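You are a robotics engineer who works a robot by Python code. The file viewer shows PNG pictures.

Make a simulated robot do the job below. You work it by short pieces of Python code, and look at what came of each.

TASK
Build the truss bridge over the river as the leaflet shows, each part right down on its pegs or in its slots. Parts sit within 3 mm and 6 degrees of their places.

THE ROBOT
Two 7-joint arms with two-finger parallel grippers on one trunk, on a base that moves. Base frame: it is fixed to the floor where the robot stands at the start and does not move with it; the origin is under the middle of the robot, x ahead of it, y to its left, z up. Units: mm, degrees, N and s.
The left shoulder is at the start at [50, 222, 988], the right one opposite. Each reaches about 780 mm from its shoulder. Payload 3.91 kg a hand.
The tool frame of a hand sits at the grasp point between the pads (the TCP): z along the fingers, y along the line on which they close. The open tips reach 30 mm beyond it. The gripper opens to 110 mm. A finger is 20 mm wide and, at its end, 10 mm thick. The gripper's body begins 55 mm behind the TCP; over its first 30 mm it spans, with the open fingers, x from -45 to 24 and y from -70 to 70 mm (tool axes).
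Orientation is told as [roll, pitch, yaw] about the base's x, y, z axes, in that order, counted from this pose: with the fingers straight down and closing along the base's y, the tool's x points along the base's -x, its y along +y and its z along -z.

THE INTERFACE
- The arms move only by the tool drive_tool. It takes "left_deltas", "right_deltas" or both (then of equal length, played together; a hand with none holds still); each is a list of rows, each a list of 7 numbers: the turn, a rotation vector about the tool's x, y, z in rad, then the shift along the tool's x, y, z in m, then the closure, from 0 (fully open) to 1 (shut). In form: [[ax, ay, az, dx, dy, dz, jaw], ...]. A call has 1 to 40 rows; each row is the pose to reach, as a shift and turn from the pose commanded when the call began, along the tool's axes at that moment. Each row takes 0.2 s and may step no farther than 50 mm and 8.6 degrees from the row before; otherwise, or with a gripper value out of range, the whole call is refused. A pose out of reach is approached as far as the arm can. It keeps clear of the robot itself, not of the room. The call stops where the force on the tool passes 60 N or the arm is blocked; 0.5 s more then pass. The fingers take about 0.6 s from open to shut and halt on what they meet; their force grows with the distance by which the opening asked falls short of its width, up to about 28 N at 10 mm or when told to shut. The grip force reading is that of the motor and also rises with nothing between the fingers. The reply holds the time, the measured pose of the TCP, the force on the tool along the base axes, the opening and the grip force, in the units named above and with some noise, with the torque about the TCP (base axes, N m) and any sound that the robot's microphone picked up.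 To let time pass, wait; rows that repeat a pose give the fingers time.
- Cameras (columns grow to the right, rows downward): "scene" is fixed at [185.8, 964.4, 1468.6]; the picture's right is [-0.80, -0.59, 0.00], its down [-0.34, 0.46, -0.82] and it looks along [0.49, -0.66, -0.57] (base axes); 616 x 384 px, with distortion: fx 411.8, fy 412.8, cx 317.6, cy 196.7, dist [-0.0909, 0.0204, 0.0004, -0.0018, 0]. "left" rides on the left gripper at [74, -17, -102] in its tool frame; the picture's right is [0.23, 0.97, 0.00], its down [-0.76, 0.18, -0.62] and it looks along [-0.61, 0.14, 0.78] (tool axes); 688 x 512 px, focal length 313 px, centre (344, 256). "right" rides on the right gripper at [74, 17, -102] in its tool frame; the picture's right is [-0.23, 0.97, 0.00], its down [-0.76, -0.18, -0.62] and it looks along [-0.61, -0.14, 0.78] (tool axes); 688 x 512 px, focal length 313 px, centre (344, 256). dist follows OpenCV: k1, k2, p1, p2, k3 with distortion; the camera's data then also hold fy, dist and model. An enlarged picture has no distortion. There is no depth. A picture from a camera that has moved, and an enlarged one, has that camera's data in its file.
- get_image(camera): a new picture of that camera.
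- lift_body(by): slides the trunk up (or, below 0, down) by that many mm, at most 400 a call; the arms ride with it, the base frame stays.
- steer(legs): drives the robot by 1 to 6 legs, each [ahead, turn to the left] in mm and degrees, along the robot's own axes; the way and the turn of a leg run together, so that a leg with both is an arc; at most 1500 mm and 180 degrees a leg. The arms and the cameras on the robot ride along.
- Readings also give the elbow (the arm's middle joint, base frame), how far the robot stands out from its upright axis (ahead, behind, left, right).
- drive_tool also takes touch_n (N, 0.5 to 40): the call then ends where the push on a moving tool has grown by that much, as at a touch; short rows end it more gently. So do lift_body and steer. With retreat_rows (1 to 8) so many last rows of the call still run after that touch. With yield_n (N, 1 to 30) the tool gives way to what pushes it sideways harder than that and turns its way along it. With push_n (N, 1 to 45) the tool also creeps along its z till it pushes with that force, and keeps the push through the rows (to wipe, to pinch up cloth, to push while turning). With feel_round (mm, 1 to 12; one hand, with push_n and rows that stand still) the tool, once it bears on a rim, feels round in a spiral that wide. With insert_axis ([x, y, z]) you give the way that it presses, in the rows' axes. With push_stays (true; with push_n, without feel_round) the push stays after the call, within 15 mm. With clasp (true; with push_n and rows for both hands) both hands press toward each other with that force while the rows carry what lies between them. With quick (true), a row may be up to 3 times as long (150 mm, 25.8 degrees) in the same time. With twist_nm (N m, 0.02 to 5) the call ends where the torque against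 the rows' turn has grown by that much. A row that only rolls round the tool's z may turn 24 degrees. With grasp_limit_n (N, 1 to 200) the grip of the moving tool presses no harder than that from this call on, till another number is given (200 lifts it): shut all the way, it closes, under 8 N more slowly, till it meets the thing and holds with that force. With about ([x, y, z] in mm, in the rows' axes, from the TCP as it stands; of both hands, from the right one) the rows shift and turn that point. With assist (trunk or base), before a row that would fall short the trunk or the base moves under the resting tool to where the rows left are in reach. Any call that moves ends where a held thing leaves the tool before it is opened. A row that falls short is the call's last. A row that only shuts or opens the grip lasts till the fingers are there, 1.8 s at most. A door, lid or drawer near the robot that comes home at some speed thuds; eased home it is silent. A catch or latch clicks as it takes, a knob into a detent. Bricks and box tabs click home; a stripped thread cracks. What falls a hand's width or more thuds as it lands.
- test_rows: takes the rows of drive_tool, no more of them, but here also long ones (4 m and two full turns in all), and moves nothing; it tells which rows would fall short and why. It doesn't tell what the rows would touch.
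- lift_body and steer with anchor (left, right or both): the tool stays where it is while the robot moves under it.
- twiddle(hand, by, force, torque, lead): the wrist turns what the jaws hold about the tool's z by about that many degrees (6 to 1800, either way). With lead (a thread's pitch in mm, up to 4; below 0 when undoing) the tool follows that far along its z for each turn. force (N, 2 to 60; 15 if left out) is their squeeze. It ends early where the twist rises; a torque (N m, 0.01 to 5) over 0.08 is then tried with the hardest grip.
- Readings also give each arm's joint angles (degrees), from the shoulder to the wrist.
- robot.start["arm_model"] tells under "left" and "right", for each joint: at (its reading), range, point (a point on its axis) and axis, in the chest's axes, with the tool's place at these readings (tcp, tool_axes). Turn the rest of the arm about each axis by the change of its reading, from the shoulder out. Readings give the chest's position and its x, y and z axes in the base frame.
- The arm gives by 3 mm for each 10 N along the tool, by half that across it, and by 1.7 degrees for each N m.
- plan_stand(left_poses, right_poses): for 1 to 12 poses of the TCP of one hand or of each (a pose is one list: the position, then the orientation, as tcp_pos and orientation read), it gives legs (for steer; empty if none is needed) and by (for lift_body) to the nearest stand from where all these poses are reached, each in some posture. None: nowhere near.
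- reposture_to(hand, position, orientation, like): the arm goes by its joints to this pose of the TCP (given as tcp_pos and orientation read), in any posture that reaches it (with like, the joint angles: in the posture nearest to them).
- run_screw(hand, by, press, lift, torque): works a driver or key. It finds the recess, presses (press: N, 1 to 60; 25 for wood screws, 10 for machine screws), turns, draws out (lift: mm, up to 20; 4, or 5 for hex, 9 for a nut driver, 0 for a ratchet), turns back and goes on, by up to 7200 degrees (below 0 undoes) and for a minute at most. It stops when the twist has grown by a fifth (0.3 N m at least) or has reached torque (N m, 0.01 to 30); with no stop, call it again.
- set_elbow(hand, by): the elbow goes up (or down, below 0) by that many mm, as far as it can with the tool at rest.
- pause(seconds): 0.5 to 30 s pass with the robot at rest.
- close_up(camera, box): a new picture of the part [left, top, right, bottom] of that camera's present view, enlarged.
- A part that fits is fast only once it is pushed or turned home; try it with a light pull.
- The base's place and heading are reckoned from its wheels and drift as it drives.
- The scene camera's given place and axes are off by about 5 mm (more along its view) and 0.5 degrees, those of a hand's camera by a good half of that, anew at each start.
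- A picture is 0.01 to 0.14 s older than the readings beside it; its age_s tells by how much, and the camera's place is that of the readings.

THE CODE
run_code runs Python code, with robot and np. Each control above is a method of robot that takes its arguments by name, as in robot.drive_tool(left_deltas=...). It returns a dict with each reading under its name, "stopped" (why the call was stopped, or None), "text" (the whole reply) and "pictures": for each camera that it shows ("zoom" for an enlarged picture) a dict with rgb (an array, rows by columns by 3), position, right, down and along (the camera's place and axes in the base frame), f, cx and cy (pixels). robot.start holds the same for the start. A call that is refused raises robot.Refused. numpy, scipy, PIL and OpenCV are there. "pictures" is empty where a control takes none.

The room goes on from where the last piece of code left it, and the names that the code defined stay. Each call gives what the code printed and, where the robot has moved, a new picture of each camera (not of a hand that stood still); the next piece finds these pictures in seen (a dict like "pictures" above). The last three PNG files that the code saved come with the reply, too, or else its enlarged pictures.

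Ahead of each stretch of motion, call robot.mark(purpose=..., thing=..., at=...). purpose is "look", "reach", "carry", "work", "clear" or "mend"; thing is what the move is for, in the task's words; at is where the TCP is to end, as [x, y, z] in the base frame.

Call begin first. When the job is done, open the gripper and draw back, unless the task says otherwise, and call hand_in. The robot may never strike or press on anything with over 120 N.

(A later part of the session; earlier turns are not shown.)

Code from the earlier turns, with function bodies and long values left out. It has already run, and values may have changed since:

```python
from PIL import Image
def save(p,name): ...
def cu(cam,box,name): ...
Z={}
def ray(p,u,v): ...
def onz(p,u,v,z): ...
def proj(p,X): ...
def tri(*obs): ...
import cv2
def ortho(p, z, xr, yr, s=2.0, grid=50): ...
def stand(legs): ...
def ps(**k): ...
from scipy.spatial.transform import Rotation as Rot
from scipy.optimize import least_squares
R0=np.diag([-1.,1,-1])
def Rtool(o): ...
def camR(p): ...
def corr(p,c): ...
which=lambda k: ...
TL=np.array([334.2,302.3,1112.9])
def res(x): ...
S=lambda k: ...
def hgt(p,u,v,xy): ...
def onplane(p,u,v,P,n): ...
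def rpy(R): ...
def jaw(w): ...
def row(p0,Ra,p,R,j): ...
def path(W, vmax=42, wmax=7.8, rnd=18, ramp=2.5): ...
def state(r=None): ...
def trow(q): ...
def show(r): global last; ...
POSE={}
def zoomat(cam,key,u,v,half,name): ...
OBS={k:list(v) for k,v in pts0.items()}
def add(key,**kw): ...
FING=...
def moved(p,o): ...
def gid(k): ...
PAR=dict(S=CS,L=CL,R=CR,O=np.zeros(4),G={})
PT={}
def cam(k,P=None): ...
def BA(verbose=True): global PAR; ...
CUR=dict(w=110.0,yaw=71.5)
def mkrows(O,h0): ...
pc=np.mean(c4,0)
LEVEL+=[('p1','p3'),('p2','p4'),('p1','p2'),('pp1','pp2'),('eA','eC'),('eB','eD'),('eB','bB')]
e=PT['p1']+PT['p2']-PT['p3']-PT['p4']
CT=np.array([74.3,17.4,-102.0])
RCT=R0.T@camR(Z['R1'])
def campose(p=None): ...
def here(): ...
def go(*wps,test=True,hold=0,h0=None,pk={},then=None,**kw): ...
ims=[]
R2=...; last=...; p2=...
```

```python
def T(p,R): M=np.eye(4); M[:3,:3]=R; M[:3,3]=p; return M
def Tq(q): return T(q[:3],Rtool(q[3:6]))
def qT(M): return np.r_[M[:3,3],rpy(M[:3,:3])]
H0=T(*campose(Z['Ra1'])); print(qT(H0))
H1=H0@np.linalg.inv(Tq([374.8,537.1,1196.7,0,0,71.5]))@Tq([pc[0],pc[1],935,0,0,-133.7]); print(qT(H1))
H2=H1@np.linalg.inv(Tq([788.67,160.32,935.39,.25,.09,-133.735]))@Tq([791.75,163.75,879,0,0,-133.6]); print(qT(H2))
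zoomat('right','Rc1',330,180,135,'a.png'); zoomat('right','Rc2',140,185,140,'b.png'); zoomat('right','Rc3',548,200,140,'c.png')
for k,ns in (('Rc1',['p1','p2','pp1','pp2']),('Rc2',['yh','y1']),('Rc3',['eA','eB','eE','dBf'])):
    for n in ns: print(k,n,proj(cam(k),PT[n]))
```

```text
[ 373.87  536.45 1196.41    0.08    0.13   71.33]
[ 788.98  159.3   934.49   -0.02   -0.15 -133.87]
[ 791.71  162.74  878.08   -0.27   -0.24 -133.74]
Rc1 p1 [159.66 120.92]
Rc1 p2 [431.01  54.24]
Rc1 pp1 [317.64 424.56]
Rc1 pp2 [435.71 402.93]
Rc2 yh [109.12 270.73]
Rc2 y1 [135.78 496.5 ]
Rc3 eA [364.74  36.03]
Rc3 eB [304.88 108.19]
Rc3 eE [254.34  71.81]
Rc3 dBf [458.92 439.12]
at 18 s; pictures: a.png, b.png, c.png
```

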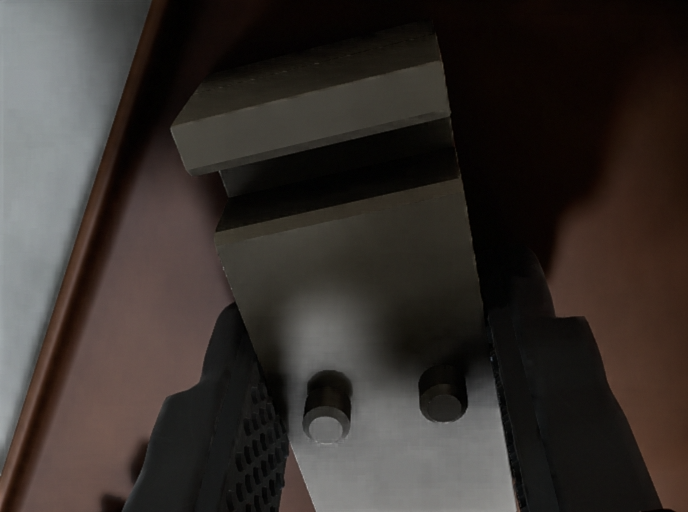

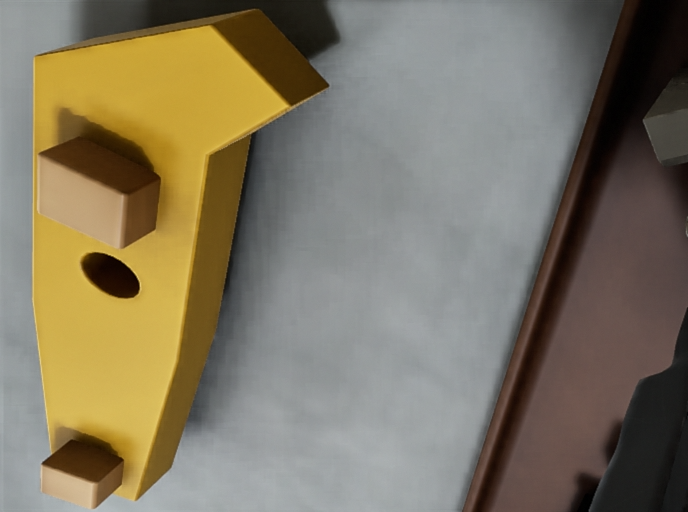

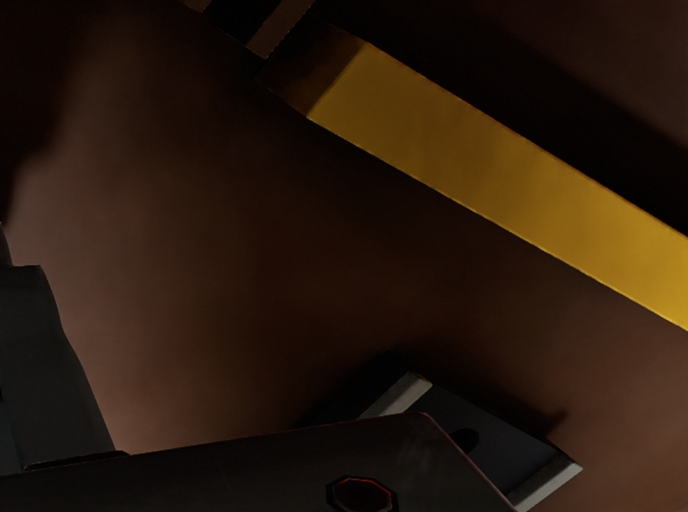

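```python
def toolcam(k):
    p=dict(Z[k]); p['position']=CT.copy(); p['right'],p['down'],p['along']=RCT.T
    return corr(p,PAR['R'])
def pnp(obs,M0,srot=(0.15,0.15,3),spos=(20,20,20),sig=1.2,quiet=False):
    # obs: (key,(u,v),model point); M0: guess of the object's pose in the tool frame
    C={k:toolcam(k) for k,_,_ in obs}
    def M(x): return M0@T(x[:3],Rot.from_rotvec(np.radians(x[3:])).as_matrix())
    def res(x):
        A=M(x); return np.r_[np.concatenate([(proj(C[k],A[:3,:3]@np.array(P,float)+A[:3,3])-uv)/sig for k,uv,P in obs]),x[:3]/spos,x[3:]/srot]
    s=least_squares(res,np.zeros(6)); sd=np.sqrt(np.diag(np.linalg.inv(s.jac.T@s.jac)))
    if not quiet: print('pnp dx',s.x,'sd',sd,'res px',(s.fun[:-6]*sig).round(1))
    return M(s.x)
# object frames: z up, x along the way the camera looks (-x tool), y = +y tool
PIER={'p1':(-49.55,-18.85,27),'p2':(-49.55,18.85,27),'p3':(49.55,-18.85,27),'p4':(49.55,18.85,27),'pp1':(0,-10,34),'pp2':(0,10,34)}
Mp=pnp([('Rc1',(171,126),PIER['p1']),('Rc1',(441,60),PIER['p2']),('Rc1',(325,430),PIER['pp1']),('Rc1',(445,409),PIER['pp2'])],T([0,0,36.5],R0),srot=(.3,.3,.3))
print(Mp[:3,3])
add('Rc2',yh=(110.5,275),y1=(135,501)); add('Rc3',eA=(366,41),eB=(306,117))
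add('Rc2',y3=(34,56),y4=(208,154),y5=(329,86)); add('Rb2',y3=(249,74),y4=(381,161),y5=(477,107))
import inspect
def BA(verbose=True):
    global PAR
    nm=[n for n in OBS if len({gid(o[0]) for o in OBS[n]})>1]
    keys=sorted({o[0] for n in nm for o in OBS[n]}); G=sorted({gid(k) for k in keys if which(k)=='R'})
    mu=[]
    for g in G:
        k=[k for k in keys if gid(k)==g][0]
        if k in POSE:
            s=POSE[k]; Rc=camR(Z[k]); mu.append(np.r_[Rc.T@(s['p']+s['R']@CT-Z[k]['position'])/2,np.degrees(Rot.from_matrix(Rc.T@s['R']@RCT).as_rotvec())/2])
        else: mu.append(np.zeros(6))
    mu=np.concatenate(mu)
    X0=np.array([tri(*[(cam(k),u,v) for k,u,v in OBS[n]])[0] for n in nm]); ng=22+6*len(G)
    def un(x): return dict(S=x[0:6],L=x[6:12],R=x[12:18],O=x[18:22],G={g:x[22+6*i:28+6*i] for i,g in enumerate(G)})
    by={k:([i for i,n in enumerate(nm) for o in OBS[n] if o[0]==k],np.array([o[1:] for n in nm for o in OBS[n] if o[0]==k],float)) for k in keys}
    def res(x):
        P=un(x); X=x[ng:].reshape(-1,3); r=[]
        for k in keys: r.append(((proj(cam(k,P),X[by[k][0]])-by[k][1])/1.0).ravel())
        for k,T_,Q,uv in FING: r.append((proj(corr(Z[k],P[which(k)]),T_+Q)-uv)/6)
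        for Q,uv in [((-10,65,-30),(257,249)),((10,65,-30),(168,221))]: r.append((proj(corr(Z['sf'],P['S']),TL+Q)-uv)/6)
        r.append(x[:22]/np.r_[[5]*3,[.5]*3,[2.5]*3,[.3]*3,[2.5]*3,[.3]*3,6,6,.7,1])
        r.append((x[22:ng]-mu)/np.tile([.55,.55,.55,.09,.09,.09],len(G)))
        r.append([(X[nm.index(a),2]-X[nm.index(b),2])/0.2 for a,b in LEVEL if a in nm and b in nm])
        return np.concatenate(r)
    x0=np.r_[PAR['S'],PAR['L'],PAR['R'],PAR['O'],mu,X0.ravel()]
    s=least_squares(res,x0,loss='soft_l1',f_scale=2); PAR=un(s.x); sd=np.sqrt(np.diag(np.linalg.inv(s.jac.T@s.jac)))
    print('cost',round(s.cost,1),'n',len(s.fun)-len(s.x),'S',PAR['S'],'R',PAR['R'],'sd',sd[12:18],'O',PAR['O'])
    for i,n in enumerate(nm):
        PT[n]=s.x[ng+3*i:ng+3*i+3]
        e=[(k,round(float(np.linalg.norm(proj(cam(k),PT[n])-(u,v))),1)) for k,u,v in OBS[n]]
        if verbose is True or (verbose and n in verbose) or max(q[1] for q in e)>3: print(n,PT[n],sd[ng+3*i:ng+3*i+3],[q for q in e if q[1]>2])
BA(['pegN','pegF','pegA','pegC','a3','eE']); print(PAR['G'])
```

```text
pnp dx [ 2.63 -0.32  0.18  0.06 -0.18  0.04] sd [0.22 0.21 0.34 0.29 0.28 0.16] res px [-1.1  0.7  1.3  0.2  0.2 -0.3 -0.5 -0.8]
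[-2.63 -0.32 36.32]
cost 25.7 n 107 S [-1.87 -5.25  1.22  0.37  0.14  0.18] R [-0.36  1.91  0.19  0.21 -0.12 -0.31] sd [0.41 0.45 0.53 0.13 0.11 0.09] O [-0.16  2.32 -0.39 -0.2 ]
pegN [576.4  495.11 860.78] [1.02 0.81 1.66] []
pegF [622.87 503.63 860.76] [1.2  0.8  1.68] []
a3 [569.77 389.24 851.73] [0.87 0.99 1.65] []
pegA [620.08 386.69 885.32] [1.03 1.01 1.57] []
pegC [578.48 612.32 885.3 ] [1.22 0.86 1.58] []
eE [862.88 124.05 842.16] [0.56 0.7  0.96] []
{(np.float64(333.8), np.float64(471.8), np.float64(1298.6)): array([-0.2 ,  0.45,  0.15, -0.09,  0.02, -0.06]), (np.float64(386.6), np.float64(-47.5), np.float64(1169.4)): array([ 0.07, -0.24,  0.07,  0.06, -0.01, -0.01]), (np.float64(852.2), np.float64(201.6), np.float64(1037.5)): array([-0.1 , -0.4 , -0.26, -0.11,  0.05, -0.03]), (np.float64(858.4), np.float64(205.4), np.float64(981.9)): array([-0.16, -1.38, -0.19, -0.08,  0.02, -0.04])}
at 18 s; pictures: none, as the robot has not moved
```

```python
def Rz(a): return Rot.from_euler('z',a,degrees=True).as_matrix()
def baseframe():
    c=(PT['pegN']+PT['pegF']+PT['pegA']+PT['pegC'])/4; e=PT['pegC']-PT['pegA']
    return T([c[0],c[1],PT['pegN'][2]-9.2],Rz(np.degrees(np.arctan2(e[1],e[0]))-90))
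B=baseframe(); print(B)   # x across (v), y along (u)
def inB(P): return (np.linalg.inv(B)@np.r_[P,1])[:3]
for n in ['pegN','pegF','pegA','pegC','a1','a2','a3','a4','a5','a6','a7','c1','c2','c4','c5','c6','c7']: print(n,inB(PT[n]))
Z['Rnow']=robot.get_image(camera='right')['pictures']['right']
def preview(Hs,pts,name='a.png'):
    im=Z['Rnow']['rgb'].copy(); C=toolcam('Rnow')
    for H,col in zip(Hs,[(255,0,0),(0,255,0),(0,128,255),(255,0,255),(255,255,0)]):
        for P in pts:
            u,v=proj(C,(np.linalg.inv(H)@np.r_[P,1])[:3]); cv2.circle(im,(int(u),int(v)),5,col,1)
    Image.fromarray(im).save(name)
Hs=[B@T([0,u,z],Rz(180))@np.linalg.inv(Mp) for u,z in [(-45,25),(-60,25),(-50,50),(-45,70)]]
preview(Hs,[PT[n] for n in ('pegN','pegF','pegA','pegC')])
for H in Hs: print(qT(H))
```

```text
[[  0.98  -0.18   0.   599.46]
 [  0.18   0.98   0.   499.44]
 [  0.     0.     1.   851.58]
 [  0.     0.     0.     1.  ]]
pegN [-23.46  -0.08   9.2 ]
pegF [23.79 -0.12  9.18]
pegA [  -0.16 -114.61   33.74]
pegC [ -0.16 114.81  33.72]
a1 [ -48.92 -156.22   34.87]
a2 [ -48.99 -125.23   34.34]
a3 [ -49.17 -102.99    0.15]
a4 [ -27.61 -156.29   35.23]
a5 [ -27.6  -124.71   35.19]
a6 [  27.98 -156.22   35.22]
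a7 [  28.17 -125.14   34.68]
c1 [-49.07 155.74  34.69]
c2 [-49.22 125.19  34.75]
c4 [-27.72 156.27  35.22]
c5 [-27.84 125.07  34.9 ]
c6 [ 27.97 156.04  35.22]
c7 [ 27.87 125.07  35.32]
[ 610.16  455.28  912.91   -0.06    0.18 -169.6 ]
[ 612.87  440.53  912.91   -0.06    0.18 -169.6 ]
[ 611.06  450.37  937.91   -0.06    0.18 -169.6 ]
[ 610.16  455.28  957.91   -0.06    0.18 -169.6 ]
at 18 s; pictures: a.png
```

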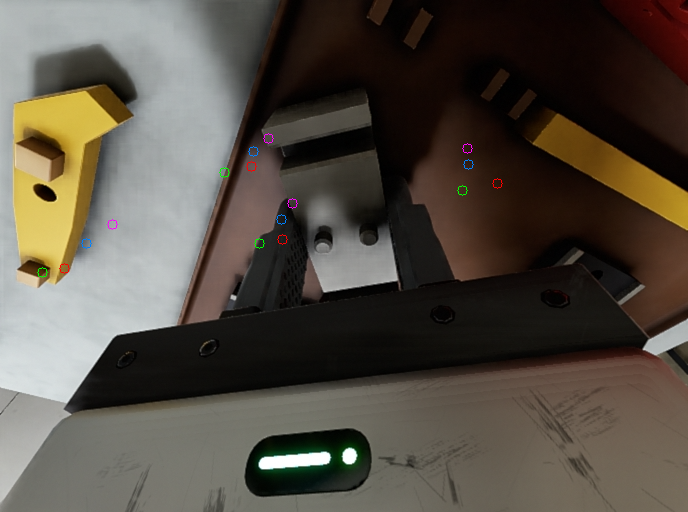

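```python
def tgt(Mobj,v,u,z,yaw):
    q=qT(B@T([v,u,z],Rz(yaw))@np.linalg.inv(Mobj)); return q
q=tgt(Mp,0,0,20,180); h=here(); print(q,h)
robot.mark(purpose='carry',thing='pier',at=[float(q[0]),float(q[1]),float(q[2]-20)])
go((h[0],h[1],955,-133.7,0),(q[0]+5,q[1]-10,962,q[5],0),(q[0],q[1],q[2],q[5],0),hold=1)
```

```text
[ 602.    499.54  907.91   -0.06    0.18 -169.6 ] [ 795.31  164.52  879.14   -0.2    -0.11 -133.7     0.  ]
16 rows stopped: None | t 21.0 | p [599.7, 498.4, 907.7] o [0.1, 0.3, -169.6] | F [0.0, -0.2, -1.7] T [0.0, -0.02, -0.01] | w 37.6 g 28.3 | j [98.1, 50.2, -105.7, 87.0, -84.6, 80.9, 96.5] el [660.2, 221.8, 1143.7]
    right joints allow a turn about the tool's z of [70.0, -260.0]
    by camera [597.45 499.11 907.2 ] [   0.03    0.38 -169.55]
at 21 s; pictures: scene, right
```

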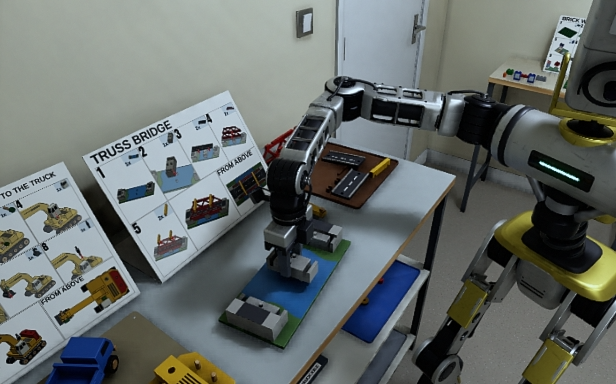

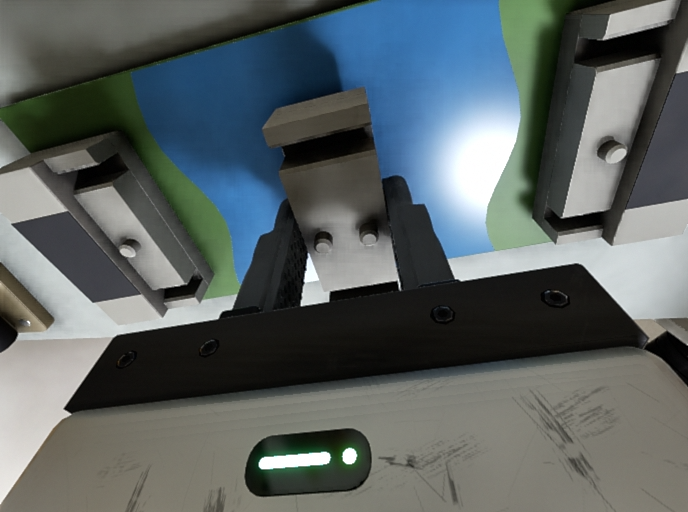

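```python
zoomat('right','Rd1',330,180,135,'a.png'); zoomat('right','Rd2',138,228,138,'b.png'); zoomat('right','Rd3',560,160,128,'c.png')
for k,ns in (('Rd2',['pegC','c4','c5','c6','c7','c1','c2']),('Rd3',['pegA','a5','a7','a2','a3'])):
    for n in ns: print(k,n,proj(cam(k),PT[n]))
```

```text
Rd2 pegC [310.75 321.79]
Rd2 c4 [227.25 447.95]
Rd2 c5 [346.64 426.74]
Rd2 c6 [ 20.37 249.76]
Rd2 c7 [158.98 219.12]
Rd2 c1 [291.01 503.79]
Rd2 c2 [400.5 486.9]
Rd3 pegA [505.73 247.37]
Rd3 a5 [527.88 394.56]
Rd3 a7 [669.01  20.15]
Rd3 a2 [490.12 491.21]
Rd3 a3 [273.44 416.86]
at 21 s; pictures: a.png, b.png, c.png
```

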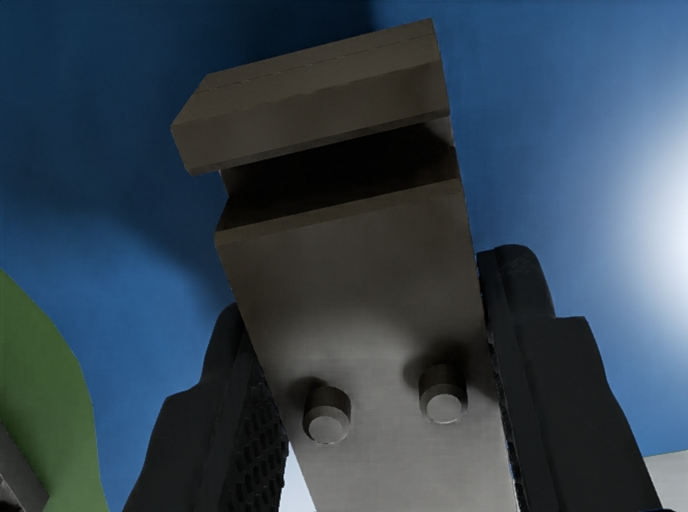

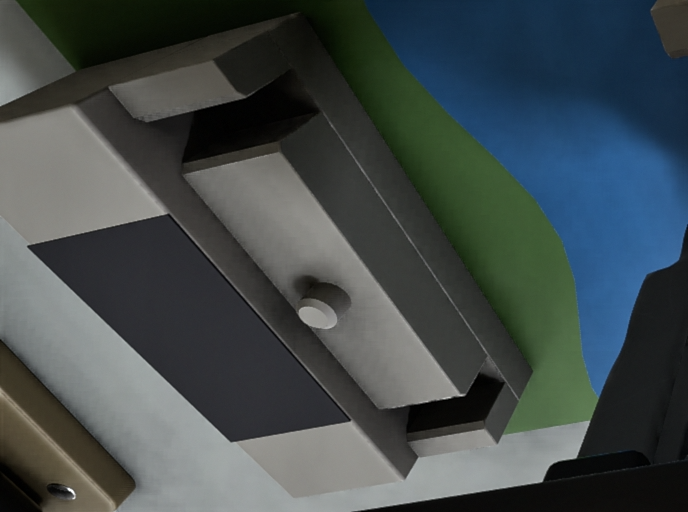

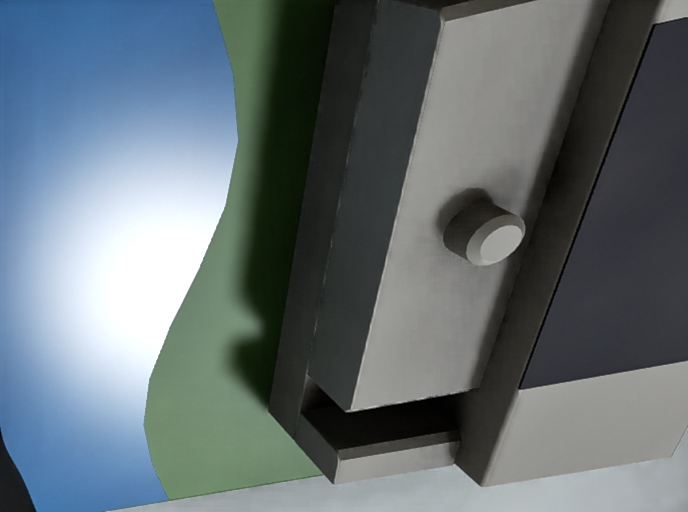

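```python
add('Rd2',pegC=(312,317),c4=(231,442),c5=(349,421),c6=(28,246),c7=(166,214),c1=(293,497),c2=(403,480),c3=(533,370))
add('Rd3',pegA=(501,244),a5=(521,389),a7=(654,24),a2=(484,487),a3=(269,409))
BA(['pegN','pegF','pegA','pegC','a3','eE']); B=baseframe(); print(B[:3,3],np.degrees(np.arctan2(B[1,0],B[0,0])))
for n in ['pegN','pegF','pegA','pegC','a1','a2','a3','a4','a5','a6','a7','c1','c2','c3','c4','c5','c6','c7']: print(n,inB(PT[n]))
Mp=pnp([('Rd1',(171,126),PIER['p1']),('Rd1',(441,60),PIER['p2']),('Rd1',(325,430),PIER['pp1']),('Rd1',(444,409),PIER['pp2']),('Rd1',(209,73),(-49.55,-18.85,0)),('Rd1',(432,18),(-49.55,18.85,0))],T([0,0,36.5],R0),srot=(.3,.3,.3))
def base_in_tool(keys):
    ob=[(k,(u,v),inB(PT[n])) for n in OBS if n in PT for k,u,v in OBS[n] if k in keys]
    return pnp(ob,np.linalg.inv(Tq(here()))@B,srot=(.15,.15,.3),spos=(3,3,3))
Mb=base_in_tool(['Rd2','Rd3'])
def rel(Mb,M):
    A=np.linalg.inv(Mb)@M; return np.r_[A[:3,3],Rot.from_matrix(A[:3,:3]).as_euler('xyz',degrees=True)]
print('pier in base',rel(Mb,Mp)); Hv=B@np.linalg.inv(Mb); print('tool by vision',qT(Hv),here())
```

```text
cost 34.4 n 132 S [-3.22 -4.7  -0.55  0.38  0.17  0.2 ] R [-0.38  1.96  0.09  0.22 -0.12 -0.29] sd [0.38 0.37 0.51 0.1  0.1  0.07] O [-0.98  2.28 -0.47 -0.22]
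pegN [577.21 494.84 859.01] [0.54 0.52 0.85] []
pegF [623.87 503.34 858.99] [0.6  0.52 0.85] []
a3 [570.81 388.57 849.51] [0.49 0.57 0.84] []
pegA [620.88 385.89 884.02] [0.51 0.55 0.76] []
pegC [579.37 612.72 883.98] [0.6  0.57 0.76] []
eE [862.96 123.88 841.84] [0.55 0.69 0.9 ] []
[600.33 499.2  849.81] 10.37086866358726
pegN [-23.53  -0.12   9.2 ]
pegF [23.9  -0.16  9.18]
pegA [  -0.19 -115.15   34.21]
pegC [ -0.19 115.44  34.17]
a1 [ -49.06 -156.82   35.11]
a2 [ -49.27 -125.66   34.75]
a3 [ -48.95 -103.51   -0.3 ]
a4 [ -27.64 -156.9    35.43]
a5 [ -27.64 -125.21   35.4 ]
a6 [  28.11 -156.76   35.45]
a7 [  27.77 -125.03   35.3 ]
c1 [-49.17 156.41  34.75]
c2 [-49.35 125.66  34.73]
c3 [-49.11 103.65  -0.56]
c4 [-27.88 156.86  35.39]
c5 [-27.97 125.6   35.11]
c6 [ 27.73 156.6   35.48]
c7 [ 27.82 125.47  35.39]
pnp dx [ 2.47 -0.2   0.09  0.4  -0.   -0.1 ] sd [0.13 0.16 0.32 0.22 0.22 0.15] res px [-0.8 -0.2  1.5  0.  -0.1 -1.3  0.  -1.3 -2.8  2.3  1.9  0.4]
pnp dx [ 0.14 -0.12 -0.2  -0.03 -0.   -0.03] sd [0.08 0.16 0.09 0.09 0.1  0.06] res px [-0.  -0.2  0.3  0.7 -0.1  0.   0.5 -0.1 -0.9 -0.2  0.7  0.3  0.1  0.2 -0.   0.1  0.4  0.  -0.3 -0.4 -0.4 -0.2 -0.9  0.1  0.9  0.1]
pier in base [ -4.2    0.14  21.42   0.43   0.33 179.98]
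tool by vision [ 598.43  498.81  907.65    0.03    0.34 -169.55] [ 598.57  498.75  907.45    0.07    0.34 -169.58    0.  ]
at 21 s; pictures: none, as the robot has not moved
```

```python
def level(M): 
    yaw=np.degrees(np.arctan2((R0@M[:3,:3])[1,0],(R0@M[:3,:3])[0,0])); return T(M[:3,3],R0@Rz(yaw))
def wp(M,v,u,z,yaw,w=0):
    q=tgt(M,v,u,z,yaw); q[5]+=360*np.round((CUR['yaw']-q[5])/360); return np.r_[q,w]
def hv(H): q=qT(H); q[5]+=360*np.round((CUR['yaw']-q[5])/360); return np.r_[q,CUR['w']]
M=level(Mp); q=wp(M,0,0,-2,180); print(q)
robot.mark(purpose='carry',thing='pier',at=[float(v) for v in q[:3]])
go(wp(M,0,0,15,180),q,h0=hv(Hv),pk=dict(vmax=4,rnd=1,ramp=1.5),hold=2,touch_n=6)
```

```text
[ 602.8   499.45  884.22    0.      0.   -169.53    0.  ]
10 rows stopped: None | t 23.2 | p [604.0, 500.1, 885.8] o [-0.2, -0.3, -169.5] | F [0.2, 0.9, 0.2] T [0.03, -0.07, -0.01] | w 37.6 g 28.1 | j [95.4, 50.2, -106.0, 85.5, -85.3, 78.3, 95.3] el [663.3, 222.3, 1130.6]
    left_mean force [-0.12, -0.05, -0.07]
    right_mean force [-0.05, 0.2, 0.4]
    right joints allow a turn about the tool's z of [70.0, -260.0]
    by camera [603.11 499.9  885.56] [  -0.07   -0.26 -169.57]
at 23 s; pictures: scene, right
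```

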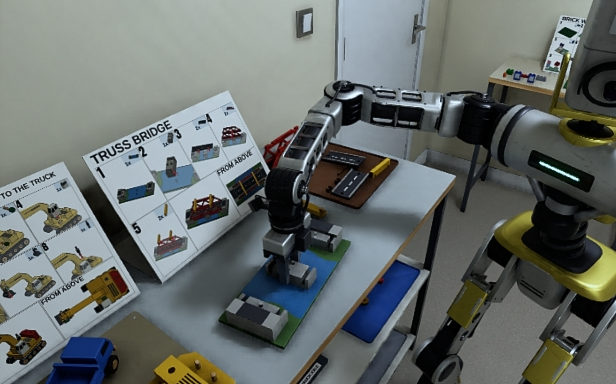

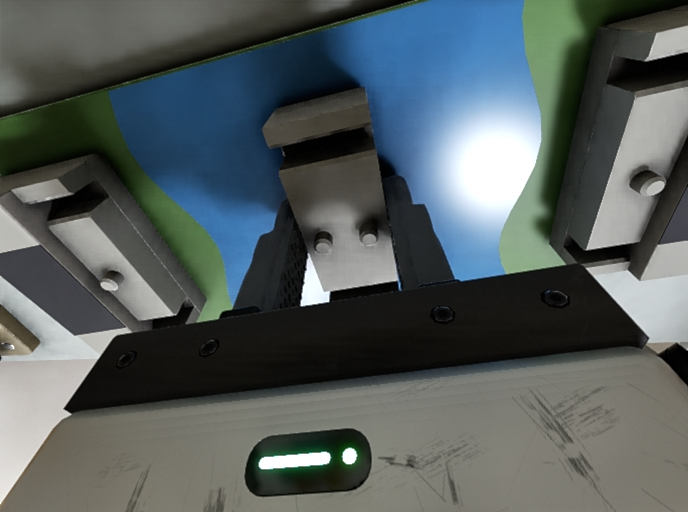

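```python
def press(n=10,rows=3,**kw):
    r=robot.drive_tool(right_deltas=[[0,0,0,0,0,0,jaw(CUR['w'])]]*rows,push_n=n,**kw); show(r); p2,R2=campose(); print('    by camera',p2,rpy(R2)); return r
robot.mark(purpose='work',thing='pier (press it down on its pegs)',at=[603,499.6,885])
press(10)
zoomat('right','Re1',330,180,135,'a.png'); zoomat('right','Re2',120,250,120,'b.png'); zoomat('right','Re3',590,215,98,'c.png')
for k,ns in (('Re2',['pegC','c4','c5','c7','c3']),('Re3',['pegA','a5','a2','a3'])):
    for n in ns: print(k,n,proj(cam(k),PT[n]))
```

```text
stopped: None | t 24.0 | p [603.9, 500.2, 885.6] o [-0.2, -0.2, -169.5] | F [1.0, -2.7, 9.7] T [-0.09, -0.15, 0.01] | w 37.6 g 28.0 | j [95.3, 50.1, -106.0, 85.4, -85.5, 78.2, 95.4] el [663.3, 222.3, 1130.6]
    left_mean force [-0.54, 0.12, 0.39]
    right_mean force [0.11, -1.84, 6.54]
    right joints allow a turn about the tool's z of [70.0, -260.0]
    by camera [602.01 500.1  885.48] [  -0.11    0.04 -169.59]
Re2 pegC [304.85 362.6 ]
Re2 c4 [210.26 505.95]
Re2 c5 [357.4  482.18]
Re2 c7 [107.6  242.85]
Re2 c3 [592.27 399.73]
Re3 pegA [587.61 159.79]
Re3 a5 [601.29 359.38]
Re3 a2 [534.72 488.57]
Re3 a3 [209.99 355.7 ]
at 24 s; pictures: scene, a.png, b.png, c.png
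```

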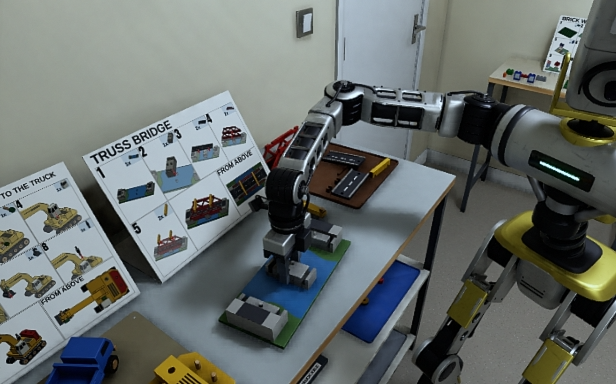

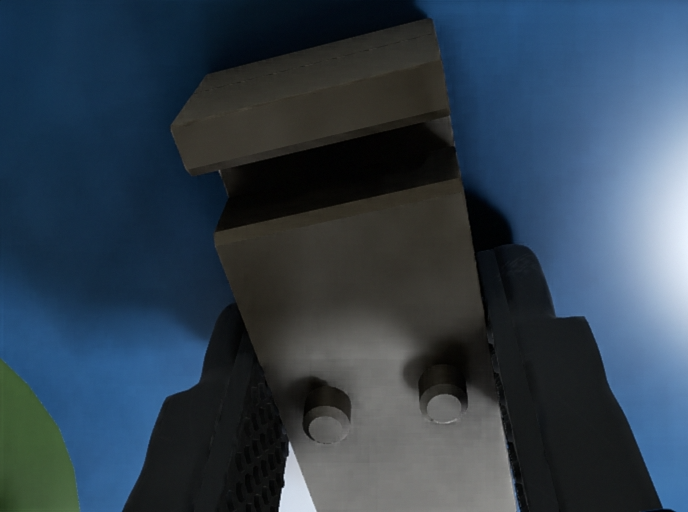

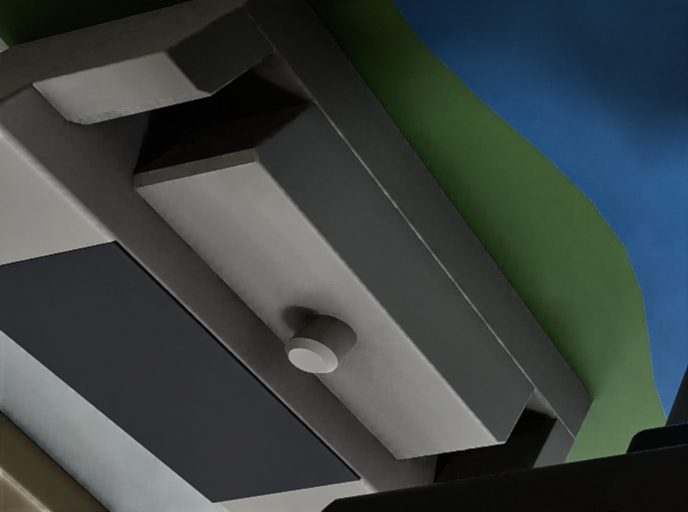

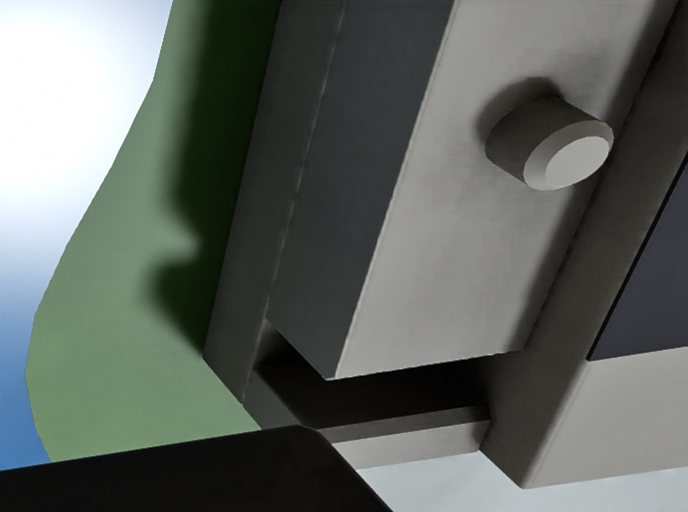

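```python
add('Re2',pegC=(307,361),c4=(214,503),c5=(359,479),c7=(116,241),c3=(594,398))
add('Re3',pegA=(577,160),a5=(588,360),a2=(524,489),a3=(202,355))
Mb=base_in_tool(['Re2','Re3']); print('pier in base',rel(Mb,Mp))
add('deckA',dh=(393,104))
BA(['dh','dBf','eE','bE','bF']); B=baseframe()
# deck A: lies on a rib at its -y end
for z in (850,851,852): print('A far hole',onz(cam('deckA'),229,293,z),np.linalg.norm(onz(cam('deckA'),229,293,z)-PT['dh']))
for z in (854,856,858): print('B near hole',onz(cam('deckB'),450,205.5,z),np.linalg.norm(onz(cam('deckB'),450,205.5,z)-PT['dBf']))
print('A kerb end',tri((cam('deckA'),302,328),(cam('R2'),121,137)), 'A bottom',tri((cam('deckA'),302,361),(cam('R2'),88,110)))
print('A kerb -y end',tri((cam('deckA'),491,102),(cam('R1'),521,208)), 'bottom',onz(cam('R1'),505,179,849))
```

```text
pnp dx [ 0.37  0.25 -0.91  0.    0.08  0.  ] sd [0.09 0.19 0.08 0.09 0.1  0.08] res px [ 0.3 -1.4  1.7  0.5  1.4 -0.5 -2.3  1.8  0.1 -0.3  1.3  0.2 -2.5  0.3 -0.7 -0.3  1.5 -0.7]
pier in base [ -0.14   0.51   0.24   0.24   0.   179.99]
cost 41.3 n 152 S [-3.58 -4.43 -1.24  0.39  0.17  0.21] R [-0.35  2.    0.04  0.23 -0.13 -0.28] sd [0.37 0.37 0.51 0.1  0.09 0.07] O [-1.25  2.29 -0.5  -0.22]
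bE [657.79 -52.93 842.51] [0.85 0.76 0.74] []
bF [660.42  47.98 842.5 ] [0.71 0.62 0.72] []
dh [694.1   71.87 858.  ] [0.67 0.58 0.68] []
eE [863.01 123.84 841.68] [0.55 0.68 0.89] []
dBf [835.81  22.64 850.03] [0.63 0.91 0.89] []
A far hole [684.3  176.53 850.  ] 105.42877572118167
A far hole [683.51 177.8  851.  ] 106.69468599834549
A far hole [682.72 179.07 852.  ] 107.97573937173688
B near hole [735.47   3.53 854.  ] 102.22044827713248
B near hole [733.71   6.64 856.  ] 103.51457889466785
B near hole [731.96   9.76 858.  ] 104.952858640432
A kerb end (array([655.92, 183.4 , 853.38]), [0.24, 0.24]) A bottom (array([655.87, 182.67, 841.89]), [0.33, 0.33])
A kerb -y end (array([667.29,  60.33, 862.38]), [0.12, 0.12]) bottom [669.19  60.87 849.  ]
at 24 s; pictures: none, as the robot has not moved
```

```python
zt=842.0
C=cam('deckA')
for nm,b,tops in [('post1',(105,291),[(77,243),(103,250),(112,243),(86,236)]),('post2',(129,269),[(100,221),(127,228),(136,221),(108,214)]),('post3',(184,213),[(157,166),(184,173),(192,166),(165,159)]),('post4',None,[(179,145),(206,152),(214,145),(187,138)])]:
    if b: P=onz(C,*b,zt); zz=hgt(C,*tops[1],P)[2]
    print(nm,zz,[onz(C,*t,zz)[:2].round(1).tolist() for t in tops])
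P=onz(C,199,124,zt); print('rib',P,hgt(C,199,106,P))
for u,v,z in [(302,328,853.4),(129,272,853.4),(491,102,862.4),(325,55,862.4)]: print(onz(C,u,v,z))
zoomat('scene','s1',345,178,40,'a.png')
```

```text
post1 856.0455244737566 [[728.8, 188.1], [720.7, 186.8], [720.7, 182.3], [728.8, 183.6]]
post2 856.1050797647824 [[730.0, 174.8], [721.6, 173.3], [721.6, 168.7], [730.3, 170.4]]
post3 855.9366084572534 [[733.6, 140.2], [725.0, 138.7], [725.2, 134.1], [733.8, 135.5]]
post4 855.9366084572534 [[734.9, 126.6], [726.2, 125.2], [726.4, 120.5], [735.1, 121.9]]
rib [748.95  93.82 842.  ] [749.1   93.92 848.42]
[655.61 183.63 853.4 ]
[710.49 188.49 853.4 ]
[667.13  60.48 862.4 ]
[722.08  65.95 862.4 ]
at 24 s; pictures: a.png
```

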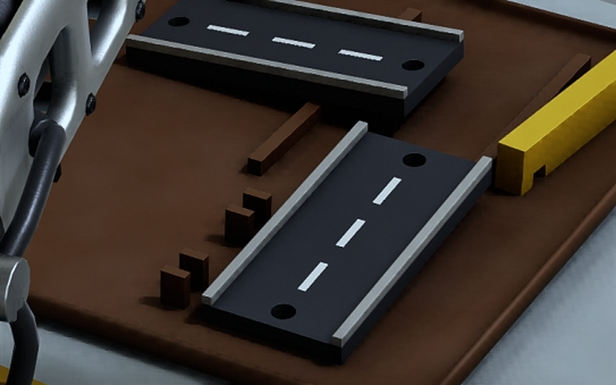

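```python
def Tobj(p,roll,pitch,yaw): return T(p,Rot.from_euler('xyz',[roll,pitch,yaw],degrees=True).as_matrix())
def gw(D,x,y,z,w,near=None):
    q=qT(D@T([x,y,z],R0)); near=CUR['yaw'] if near is None else near
    q[5]+=360*np.round((near-q[5])/360); return np.r_[q,w]
def grip(w,**kw):
    r=robot.drive_tool(right_deltas=[[0,0,0,0,0,0,jaw(w)]],**kw); CUR['w']=w; return show(r)
fl=lambda q:[float(v) for v in q[:3]]
DA=Tobj([689.0,124.5,854.1],0,-4.2,-84.7)
h=here()
robot.mark(purpose='clear',thing='pier',at=[float(h[0]),float(h[1]),955])
grip(72)
robot.mark(purpose='reach',thing='first road deck',at=fl(gw(DA,22,0,20,72)))
g1=gw(DA,22,0,95,72); g2=gw(DA,22,0,52,72)
go((h[0],h[1],958,h[5],72),g1,g2,hold=1)
```

```text
stopped: None | t 25.0 | p [603.6, 500.3, 883.8] o [-0.2, -0.2, -169.6] | F [0.1, -0.5, 0.1] T [-0.01, 0.02, -0.01] | w 71.6 g 0.0 | j [95.3, 50.1, -106.0, 85.5, -85.6, 78.2, 95.5] el [663.3, 222.3, 1130.6]
    left_mean force [-0.18, 0.02, -0.38]
    right_mean force [-0.35, -0.56, 0.3]
    right joints allow a turn about the tool's z of [70.0, -260.0]
18 rows stopped: None | t 28.8 | p [692.8, 105.7, 904.7] o [-0.4, -4.4, -84.5] | F [-0.9, 0.6, -0.6] T [0.01, -0.02, 0.03] | w 71.6 g 0.1 | j [93.5, 128.4, -96.7, 125.9, -95.6, 92.1, -26.2] el [572.3, -140.3, 1104.9]
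    right joints allow a turn about the tool's z of [200.0, -140.0]
    by camera [691.96 105.8  903.78] [ -0.4   -4.09 -84.72]
at 29 s; pictures: scene, right
```

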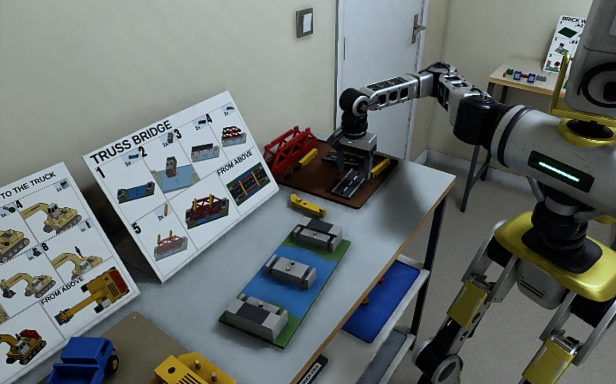

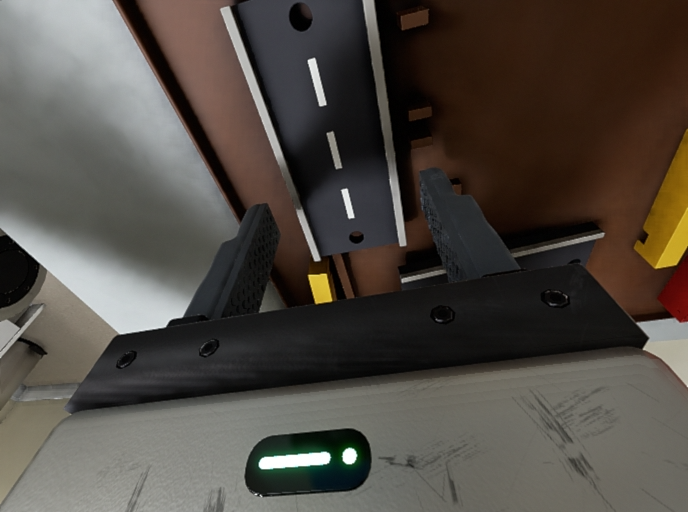

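```python
zoomat('right','Rg1',330,134,180,'a.png'); zoomat('right','Rg2',500,240,130,'b.png'); zoomat('scene','spier',291,270,34,'c.png')
```

```text
at 29 s; pictures: a.png, b.png, c.png
```

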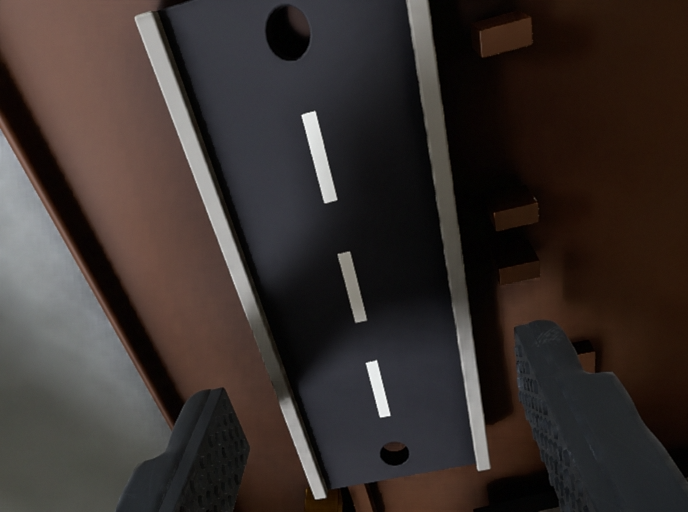

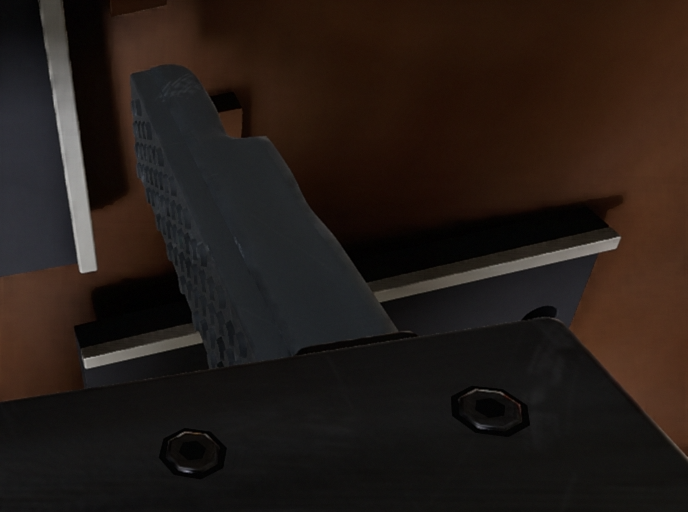

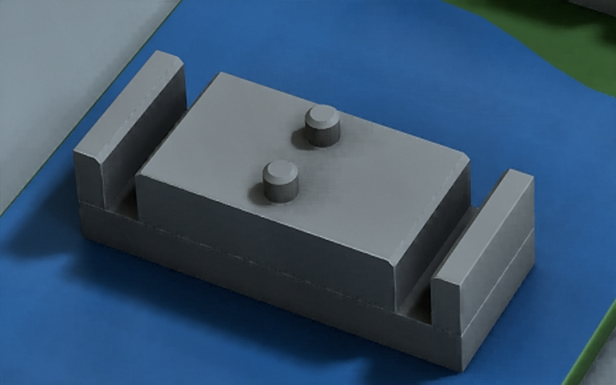

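```python
add('Rg1',dh=(395,454),dAn=(288.5,32.5),s1=(308.5,112.5),s2=(330.5,202),s3=(344,253),s4=(361,321.5),s5=(371.5,361.5),s6=(385,416.5),k1=(136,18),k2=(315,499),k3=(489,469))
add('deckA',dAn=(229,293),s1=(254,266),s2=(279,233),s3=(302,211),s4=(326,179),s5=(348,158),s6=(371,127),k1=(302,328),k2=(491,102),k3=(325,55))
add('R2',k1=(121,137)); add('R1',k2=(521,208))
add('Rg2',kB1=(83,358),kB2=(620,237)); add('deckB',kB1=(437,240),kB2=(90,174))
add('Rb3',kB2=(291,320),kB3=(442,408)); add('deckB',kB3=(171,101))
BA(['dh','dAn','s1','s2','s3','s4','s5','s6','k1','k2','k3','kB1','kB2','kB3','dBf']); B=baseframe()
c=(PT['dh']+PT['dAn'])/2; e=PT['dh']-PT['dAn']+PT['s6']-PT['s1']
DA=Tobj(c,0,-np.degrees(np.arcsin(e[2]/np.linalg.norm(e))),np.degrees(np.arctan2(e[1],e[0]))); print(gw(DA,22,0,20,72))
for n in ['dh','dAn','s1','s2','s3','s4','s5','s6','k1','k2','k3']: print(n,(np.linalg.inv(DA)@np.r_[PT[n],1])[:3])
def toolpose(k):
    C=cam(k); Ct=toolcam(k); return T(C['position'],camR(C))@np.linalg.inv(T(Ct['position'],camR(Ct)))
print(qT(toolpose('Rg1')))
print('post4 in deck frame',[(np.linalg.inv(DA)@np.r_[onz(cam('Rg1'),u,v,856),1])[:3] for u,v in [(501,283),(540,276)]])
print('pier pegs',inB(onz(cam('spier'),322,113,PT['pegA'][2])),inB(onz(cam('spier'),279.5,168.5,PT['pegA'][2])))
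```

```text
cost 59.8 n 173 S [-3.06 -3.82 -1.19  0.44  0.14  0.24] R [-0.2   1.99 -0.24  0.23 -0.16 -0.31] sd [0.33 0.36 0.49 0.1  0.08 0.07] O [-1.08  2.1  -0.38 -0.22]
dh [694.44  71.76 858.31] [0.5  0.51 0.65] []
dBf [836.24  22.29 850.48] [0.56 0.83 0.86] []
dAn [684.27 176.83 850.73] [0.43 0.45 0.7 ] []
s1 [685.44 162.86 851.87] [0.45 0.48 0.72] []
s2 [687.41 145.05 853.18] [0.47 0.54 0.75] []
s3 [688.3  132.87 853.81] [0.48 0.57 0.77] []
s4 [690.31 115.51 855.43] [0.49 0.63 0.79] []
s5 [691.18 103.05 855.77] [0.51 0.71 0.83] []
s6 [693.17  85.99 857.65] [0.52 0.75 0.83] []
k1 [655.99 183.16 853.89] [0.43 0.43 0.64] []
k2 [667.6   60.27 862.69] [0.52 0.52 0.65] []
k3 [722.53  65.69 862.65] [0.6  0.98 0.96] []
kB1 [719.38  39.26 863.99] [0.59 1.03 0.94] []
kB2 [841.71  52.62 853.68] [0.57 0.72 0.83] [('Rb3', 2.8)]
kB3 [848.34  -3.8  854.18] [0.59 0.94 0.89] []
[691.36 103.91 876.07  -0.    -4.18 -84.38  72.  ]
dh [52.91 -0.09 -0.07]
dAn [-52.91   0.09   0.07]
s1 [-38.85  -0.12   0.19]
s2 [-20.89   0.1    0.18]
s3 [-8.66 -0.21 -0.08]
s4 [8.88 0.09 0.27]
s5 [21.36 -0.26 -0.31]
s6 [38.62  0.05  0.32]
k1 [-61.74 -27.44   3.88]
k2 [ 62.02 -27.93   3.66]
k3 [62.   27.27  3.62]
[691.96 106.73 903.16  -0.5   -4.15 -84.56]
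post4 in deck frame [array([ 6.68, 36.57,  1.  ]), array([ 7.08, 46.15,  0.97])]
pier pegs [ 0.67 -9.78 34.24] [ 0.71 10.2  34.24]
at 29 s; pictures: none, as the robot has not moved
```

```python
g=gw(DA,22.5,0,20,72)
robot.mark(purpose='reach',thing='first road deck',at=fl(g))
go(g,h0=hv(toolpose('Rg1')),hold=1,then=0,pk=dict(vmax=12,ramp=1.5))
zoomat('right','Rh1',330,160,215,'a.png')
```

```text
6 rows stopped: None | t 30.9 | p [692.1, 102.8, 875.6] o [0.2, -4.3, -84.3] | F [0.0, 0.7, -0.3] T [0.0, 0.02, 0.03] | w 55.3 g 28.4 | j [92.2, 128.6, -102.2, 125.7, -99.4, 86.1, -26.4] el [571.6, -144.0, 1107.9]
    left_mean force [0.19, 0.11, 0.32]
    right_mean force [0.13, -0.1, -0.1]
    right joints allow a turn about the tool's z of [200.0, -140.0]
    by camera [691.36 101.93 875.86] [  0.22  -4.21 -84.31]
at 31 s; pictures: scene, right, a.png
```

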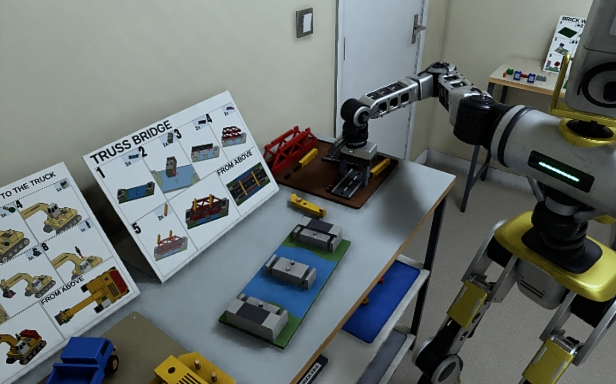

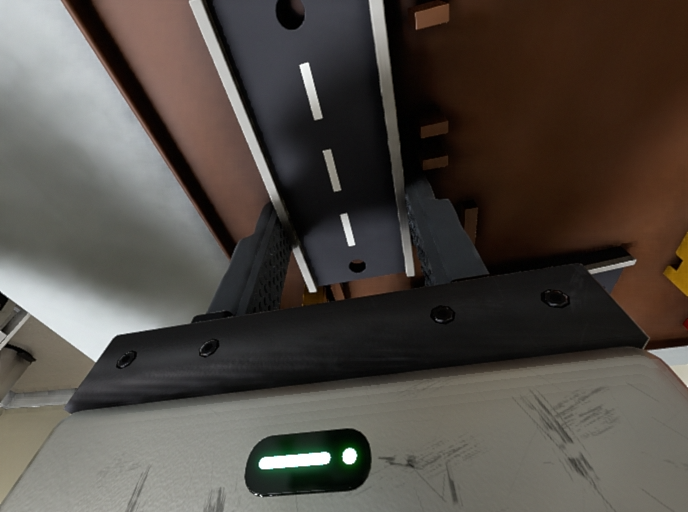

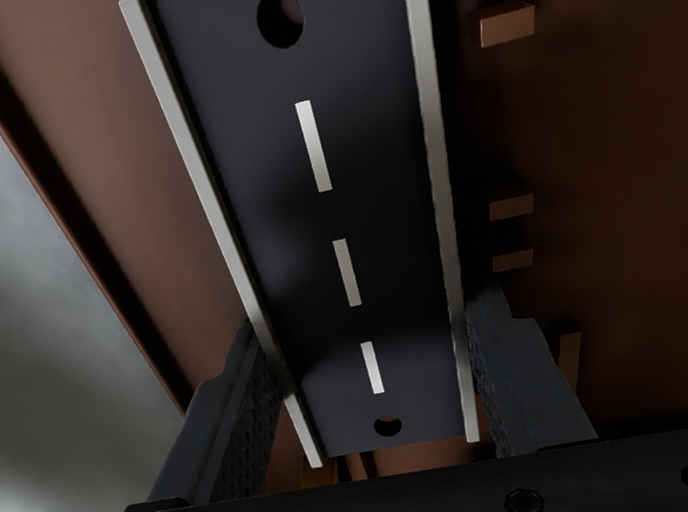

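```python
DECK=dict(s1=(-38.75,0,.1),s2=(-21.1,0,.1),s3=(-8.8,0,.1),s4=(8.8,0,.1),s5=(21.1,0,.1),s6=(38.75,0,.1),hf=(52.75,0,0),hn=(-52.75,0,0),k1=(-62,-27.65,3.7),k2=(62,-27.65,3.7),k3=(62,27.65,3.7),k4=(-62,27.65,3.7))
def ob(key,model,**kw): return [(key,uv,model[n]) for n,uv in kw.items()]
Md=pnp(ob('Rh1',DECK,s1=(302.5,101.5),s2=(325.5,190.5),s3=(338.5,240),s4=(355.5,305),s5=(366,343),s6=(379,392.5),hf=(387.5,426),k1=(119,3),k2=(311,467),k3=(479,441)),T([22.5,0,20],R0),srot=(.3,1,.3))
M=level(Md); h=here()
q=wp(M,0.2,62.6,35+19,-90); print(q)
robot.mark(purpose='carry',thing='first road deck',at=fl(wp(M,0.2,62.6,35,-90)))
go((h[0],h[1]+3,945,0,-3,h[5],0),q+[3,-15,22,0,0,0,0],q,hold=1,pk=dict(rnd=15))
```

```text
pnp dx [-0.27 -0.37  0.61  0.05  0.03 -0.05] sd [0.11 0.12 0.32 0.28 0.35 0.13] res px [-0.3  1.7 -0.5 -1.   0.1  0.8 -0.1 -0.6 -0.3  0.1 -0.3 -0.4  0.2  0.1  0.3 -1.1  1.4  0.5 -0.2 -0.2]
[593.98 538.42 922.96   0.     0.   -79.53   0.  ]
16 rows stopped: None | t 34.6 | p [594.9, 538.2, 922.0] o [0.1, 0.1, -79.7] | F [0.6, 0.3, -0.8] T [-0.01, -0.01, -0.02] | w 55.3 g 28.6 | j [90.7, 43.4, -92.0, 76.0, -89.1, 88.5, 3.7] el [646.8, 253.1, 1116.8]
    right joints allow a turn about the tool's z of [160.0, -170.0]
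    by camera [593.49 538.35 922.14] [ -0.12   0.23 -79.69]
at 35 s; pictures: scene, right
```

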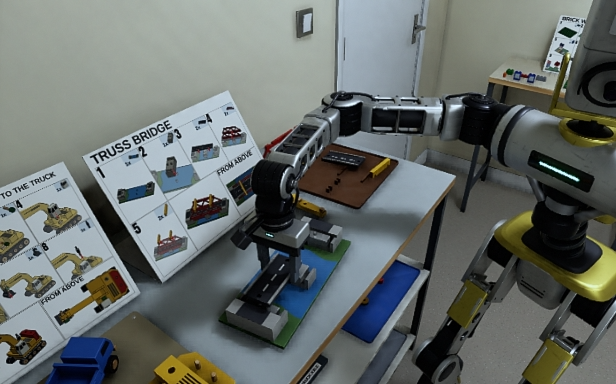

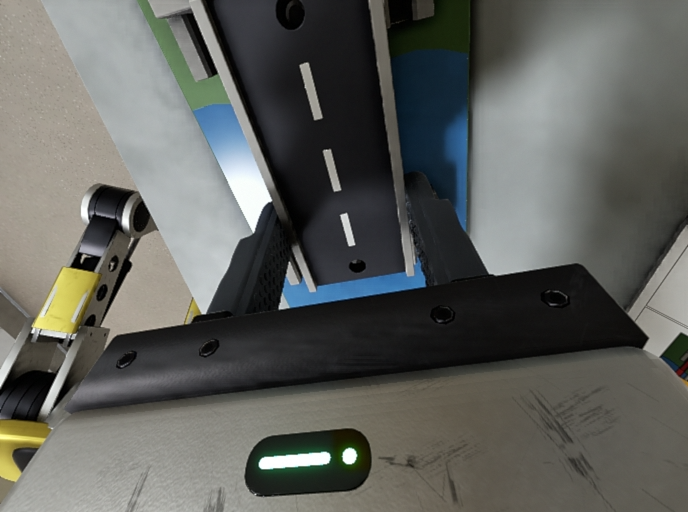

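```python
zoomat('right','Ri0',330,160,215,'x.png')
zoomat('right','Ri1',235,75,100,'a.png'); zoomat('right','Ri2',410,60,80,'b.png'); zoomat('scene','s2',272,290,55,'c.png')
zb=B[2,3]
print('cheek outer top front',inB(tri((cam('Rd2'),497,444),(cam('ab2'),479,145),(cam('Ra3'),374,114))[0]),inB(onz(cam('Rd2'),215,62,zb+26.6)),inB(onz(cam('Re2'),166,52,zb+26.6)))
print('cheek outer top back',inB(onz(cam('Rd2'),109,89,zb+26.6)),inB(onz(cam('Re2'),34,84,zb+26.6)))
print('plate edge',[inB(onz(cam(k),u,v,zb-0.3)) for k,u,v in [('Rd3',171,500),('Rd2',585,421),('Rd2',510,434),('Rd2',74,68),('Rd2',15,0)]])
```

```text
cheek outer top front [-49.6  103.71  27.2 ] [ 48.96 103.95  26.6 ] [ 49.26 104.3   26.6 ]
cheek outer top back [ 48.99 126.06  26.6 ] [ 49.29 126.11  26.6 ]
plate edge [array([-70.49, -84.1 ,  -0.3 ]), array([-70.63,  97.8 ,  -0.3 ]), array([-70.82, 122.05,  -0.3 ]), array([ 50.22, 158.12,  -0.3 ]), array([ 64.36, 158.3 ,  -0.3 ])]
at 35 s; pictures: a.png, b.png, c.png
```

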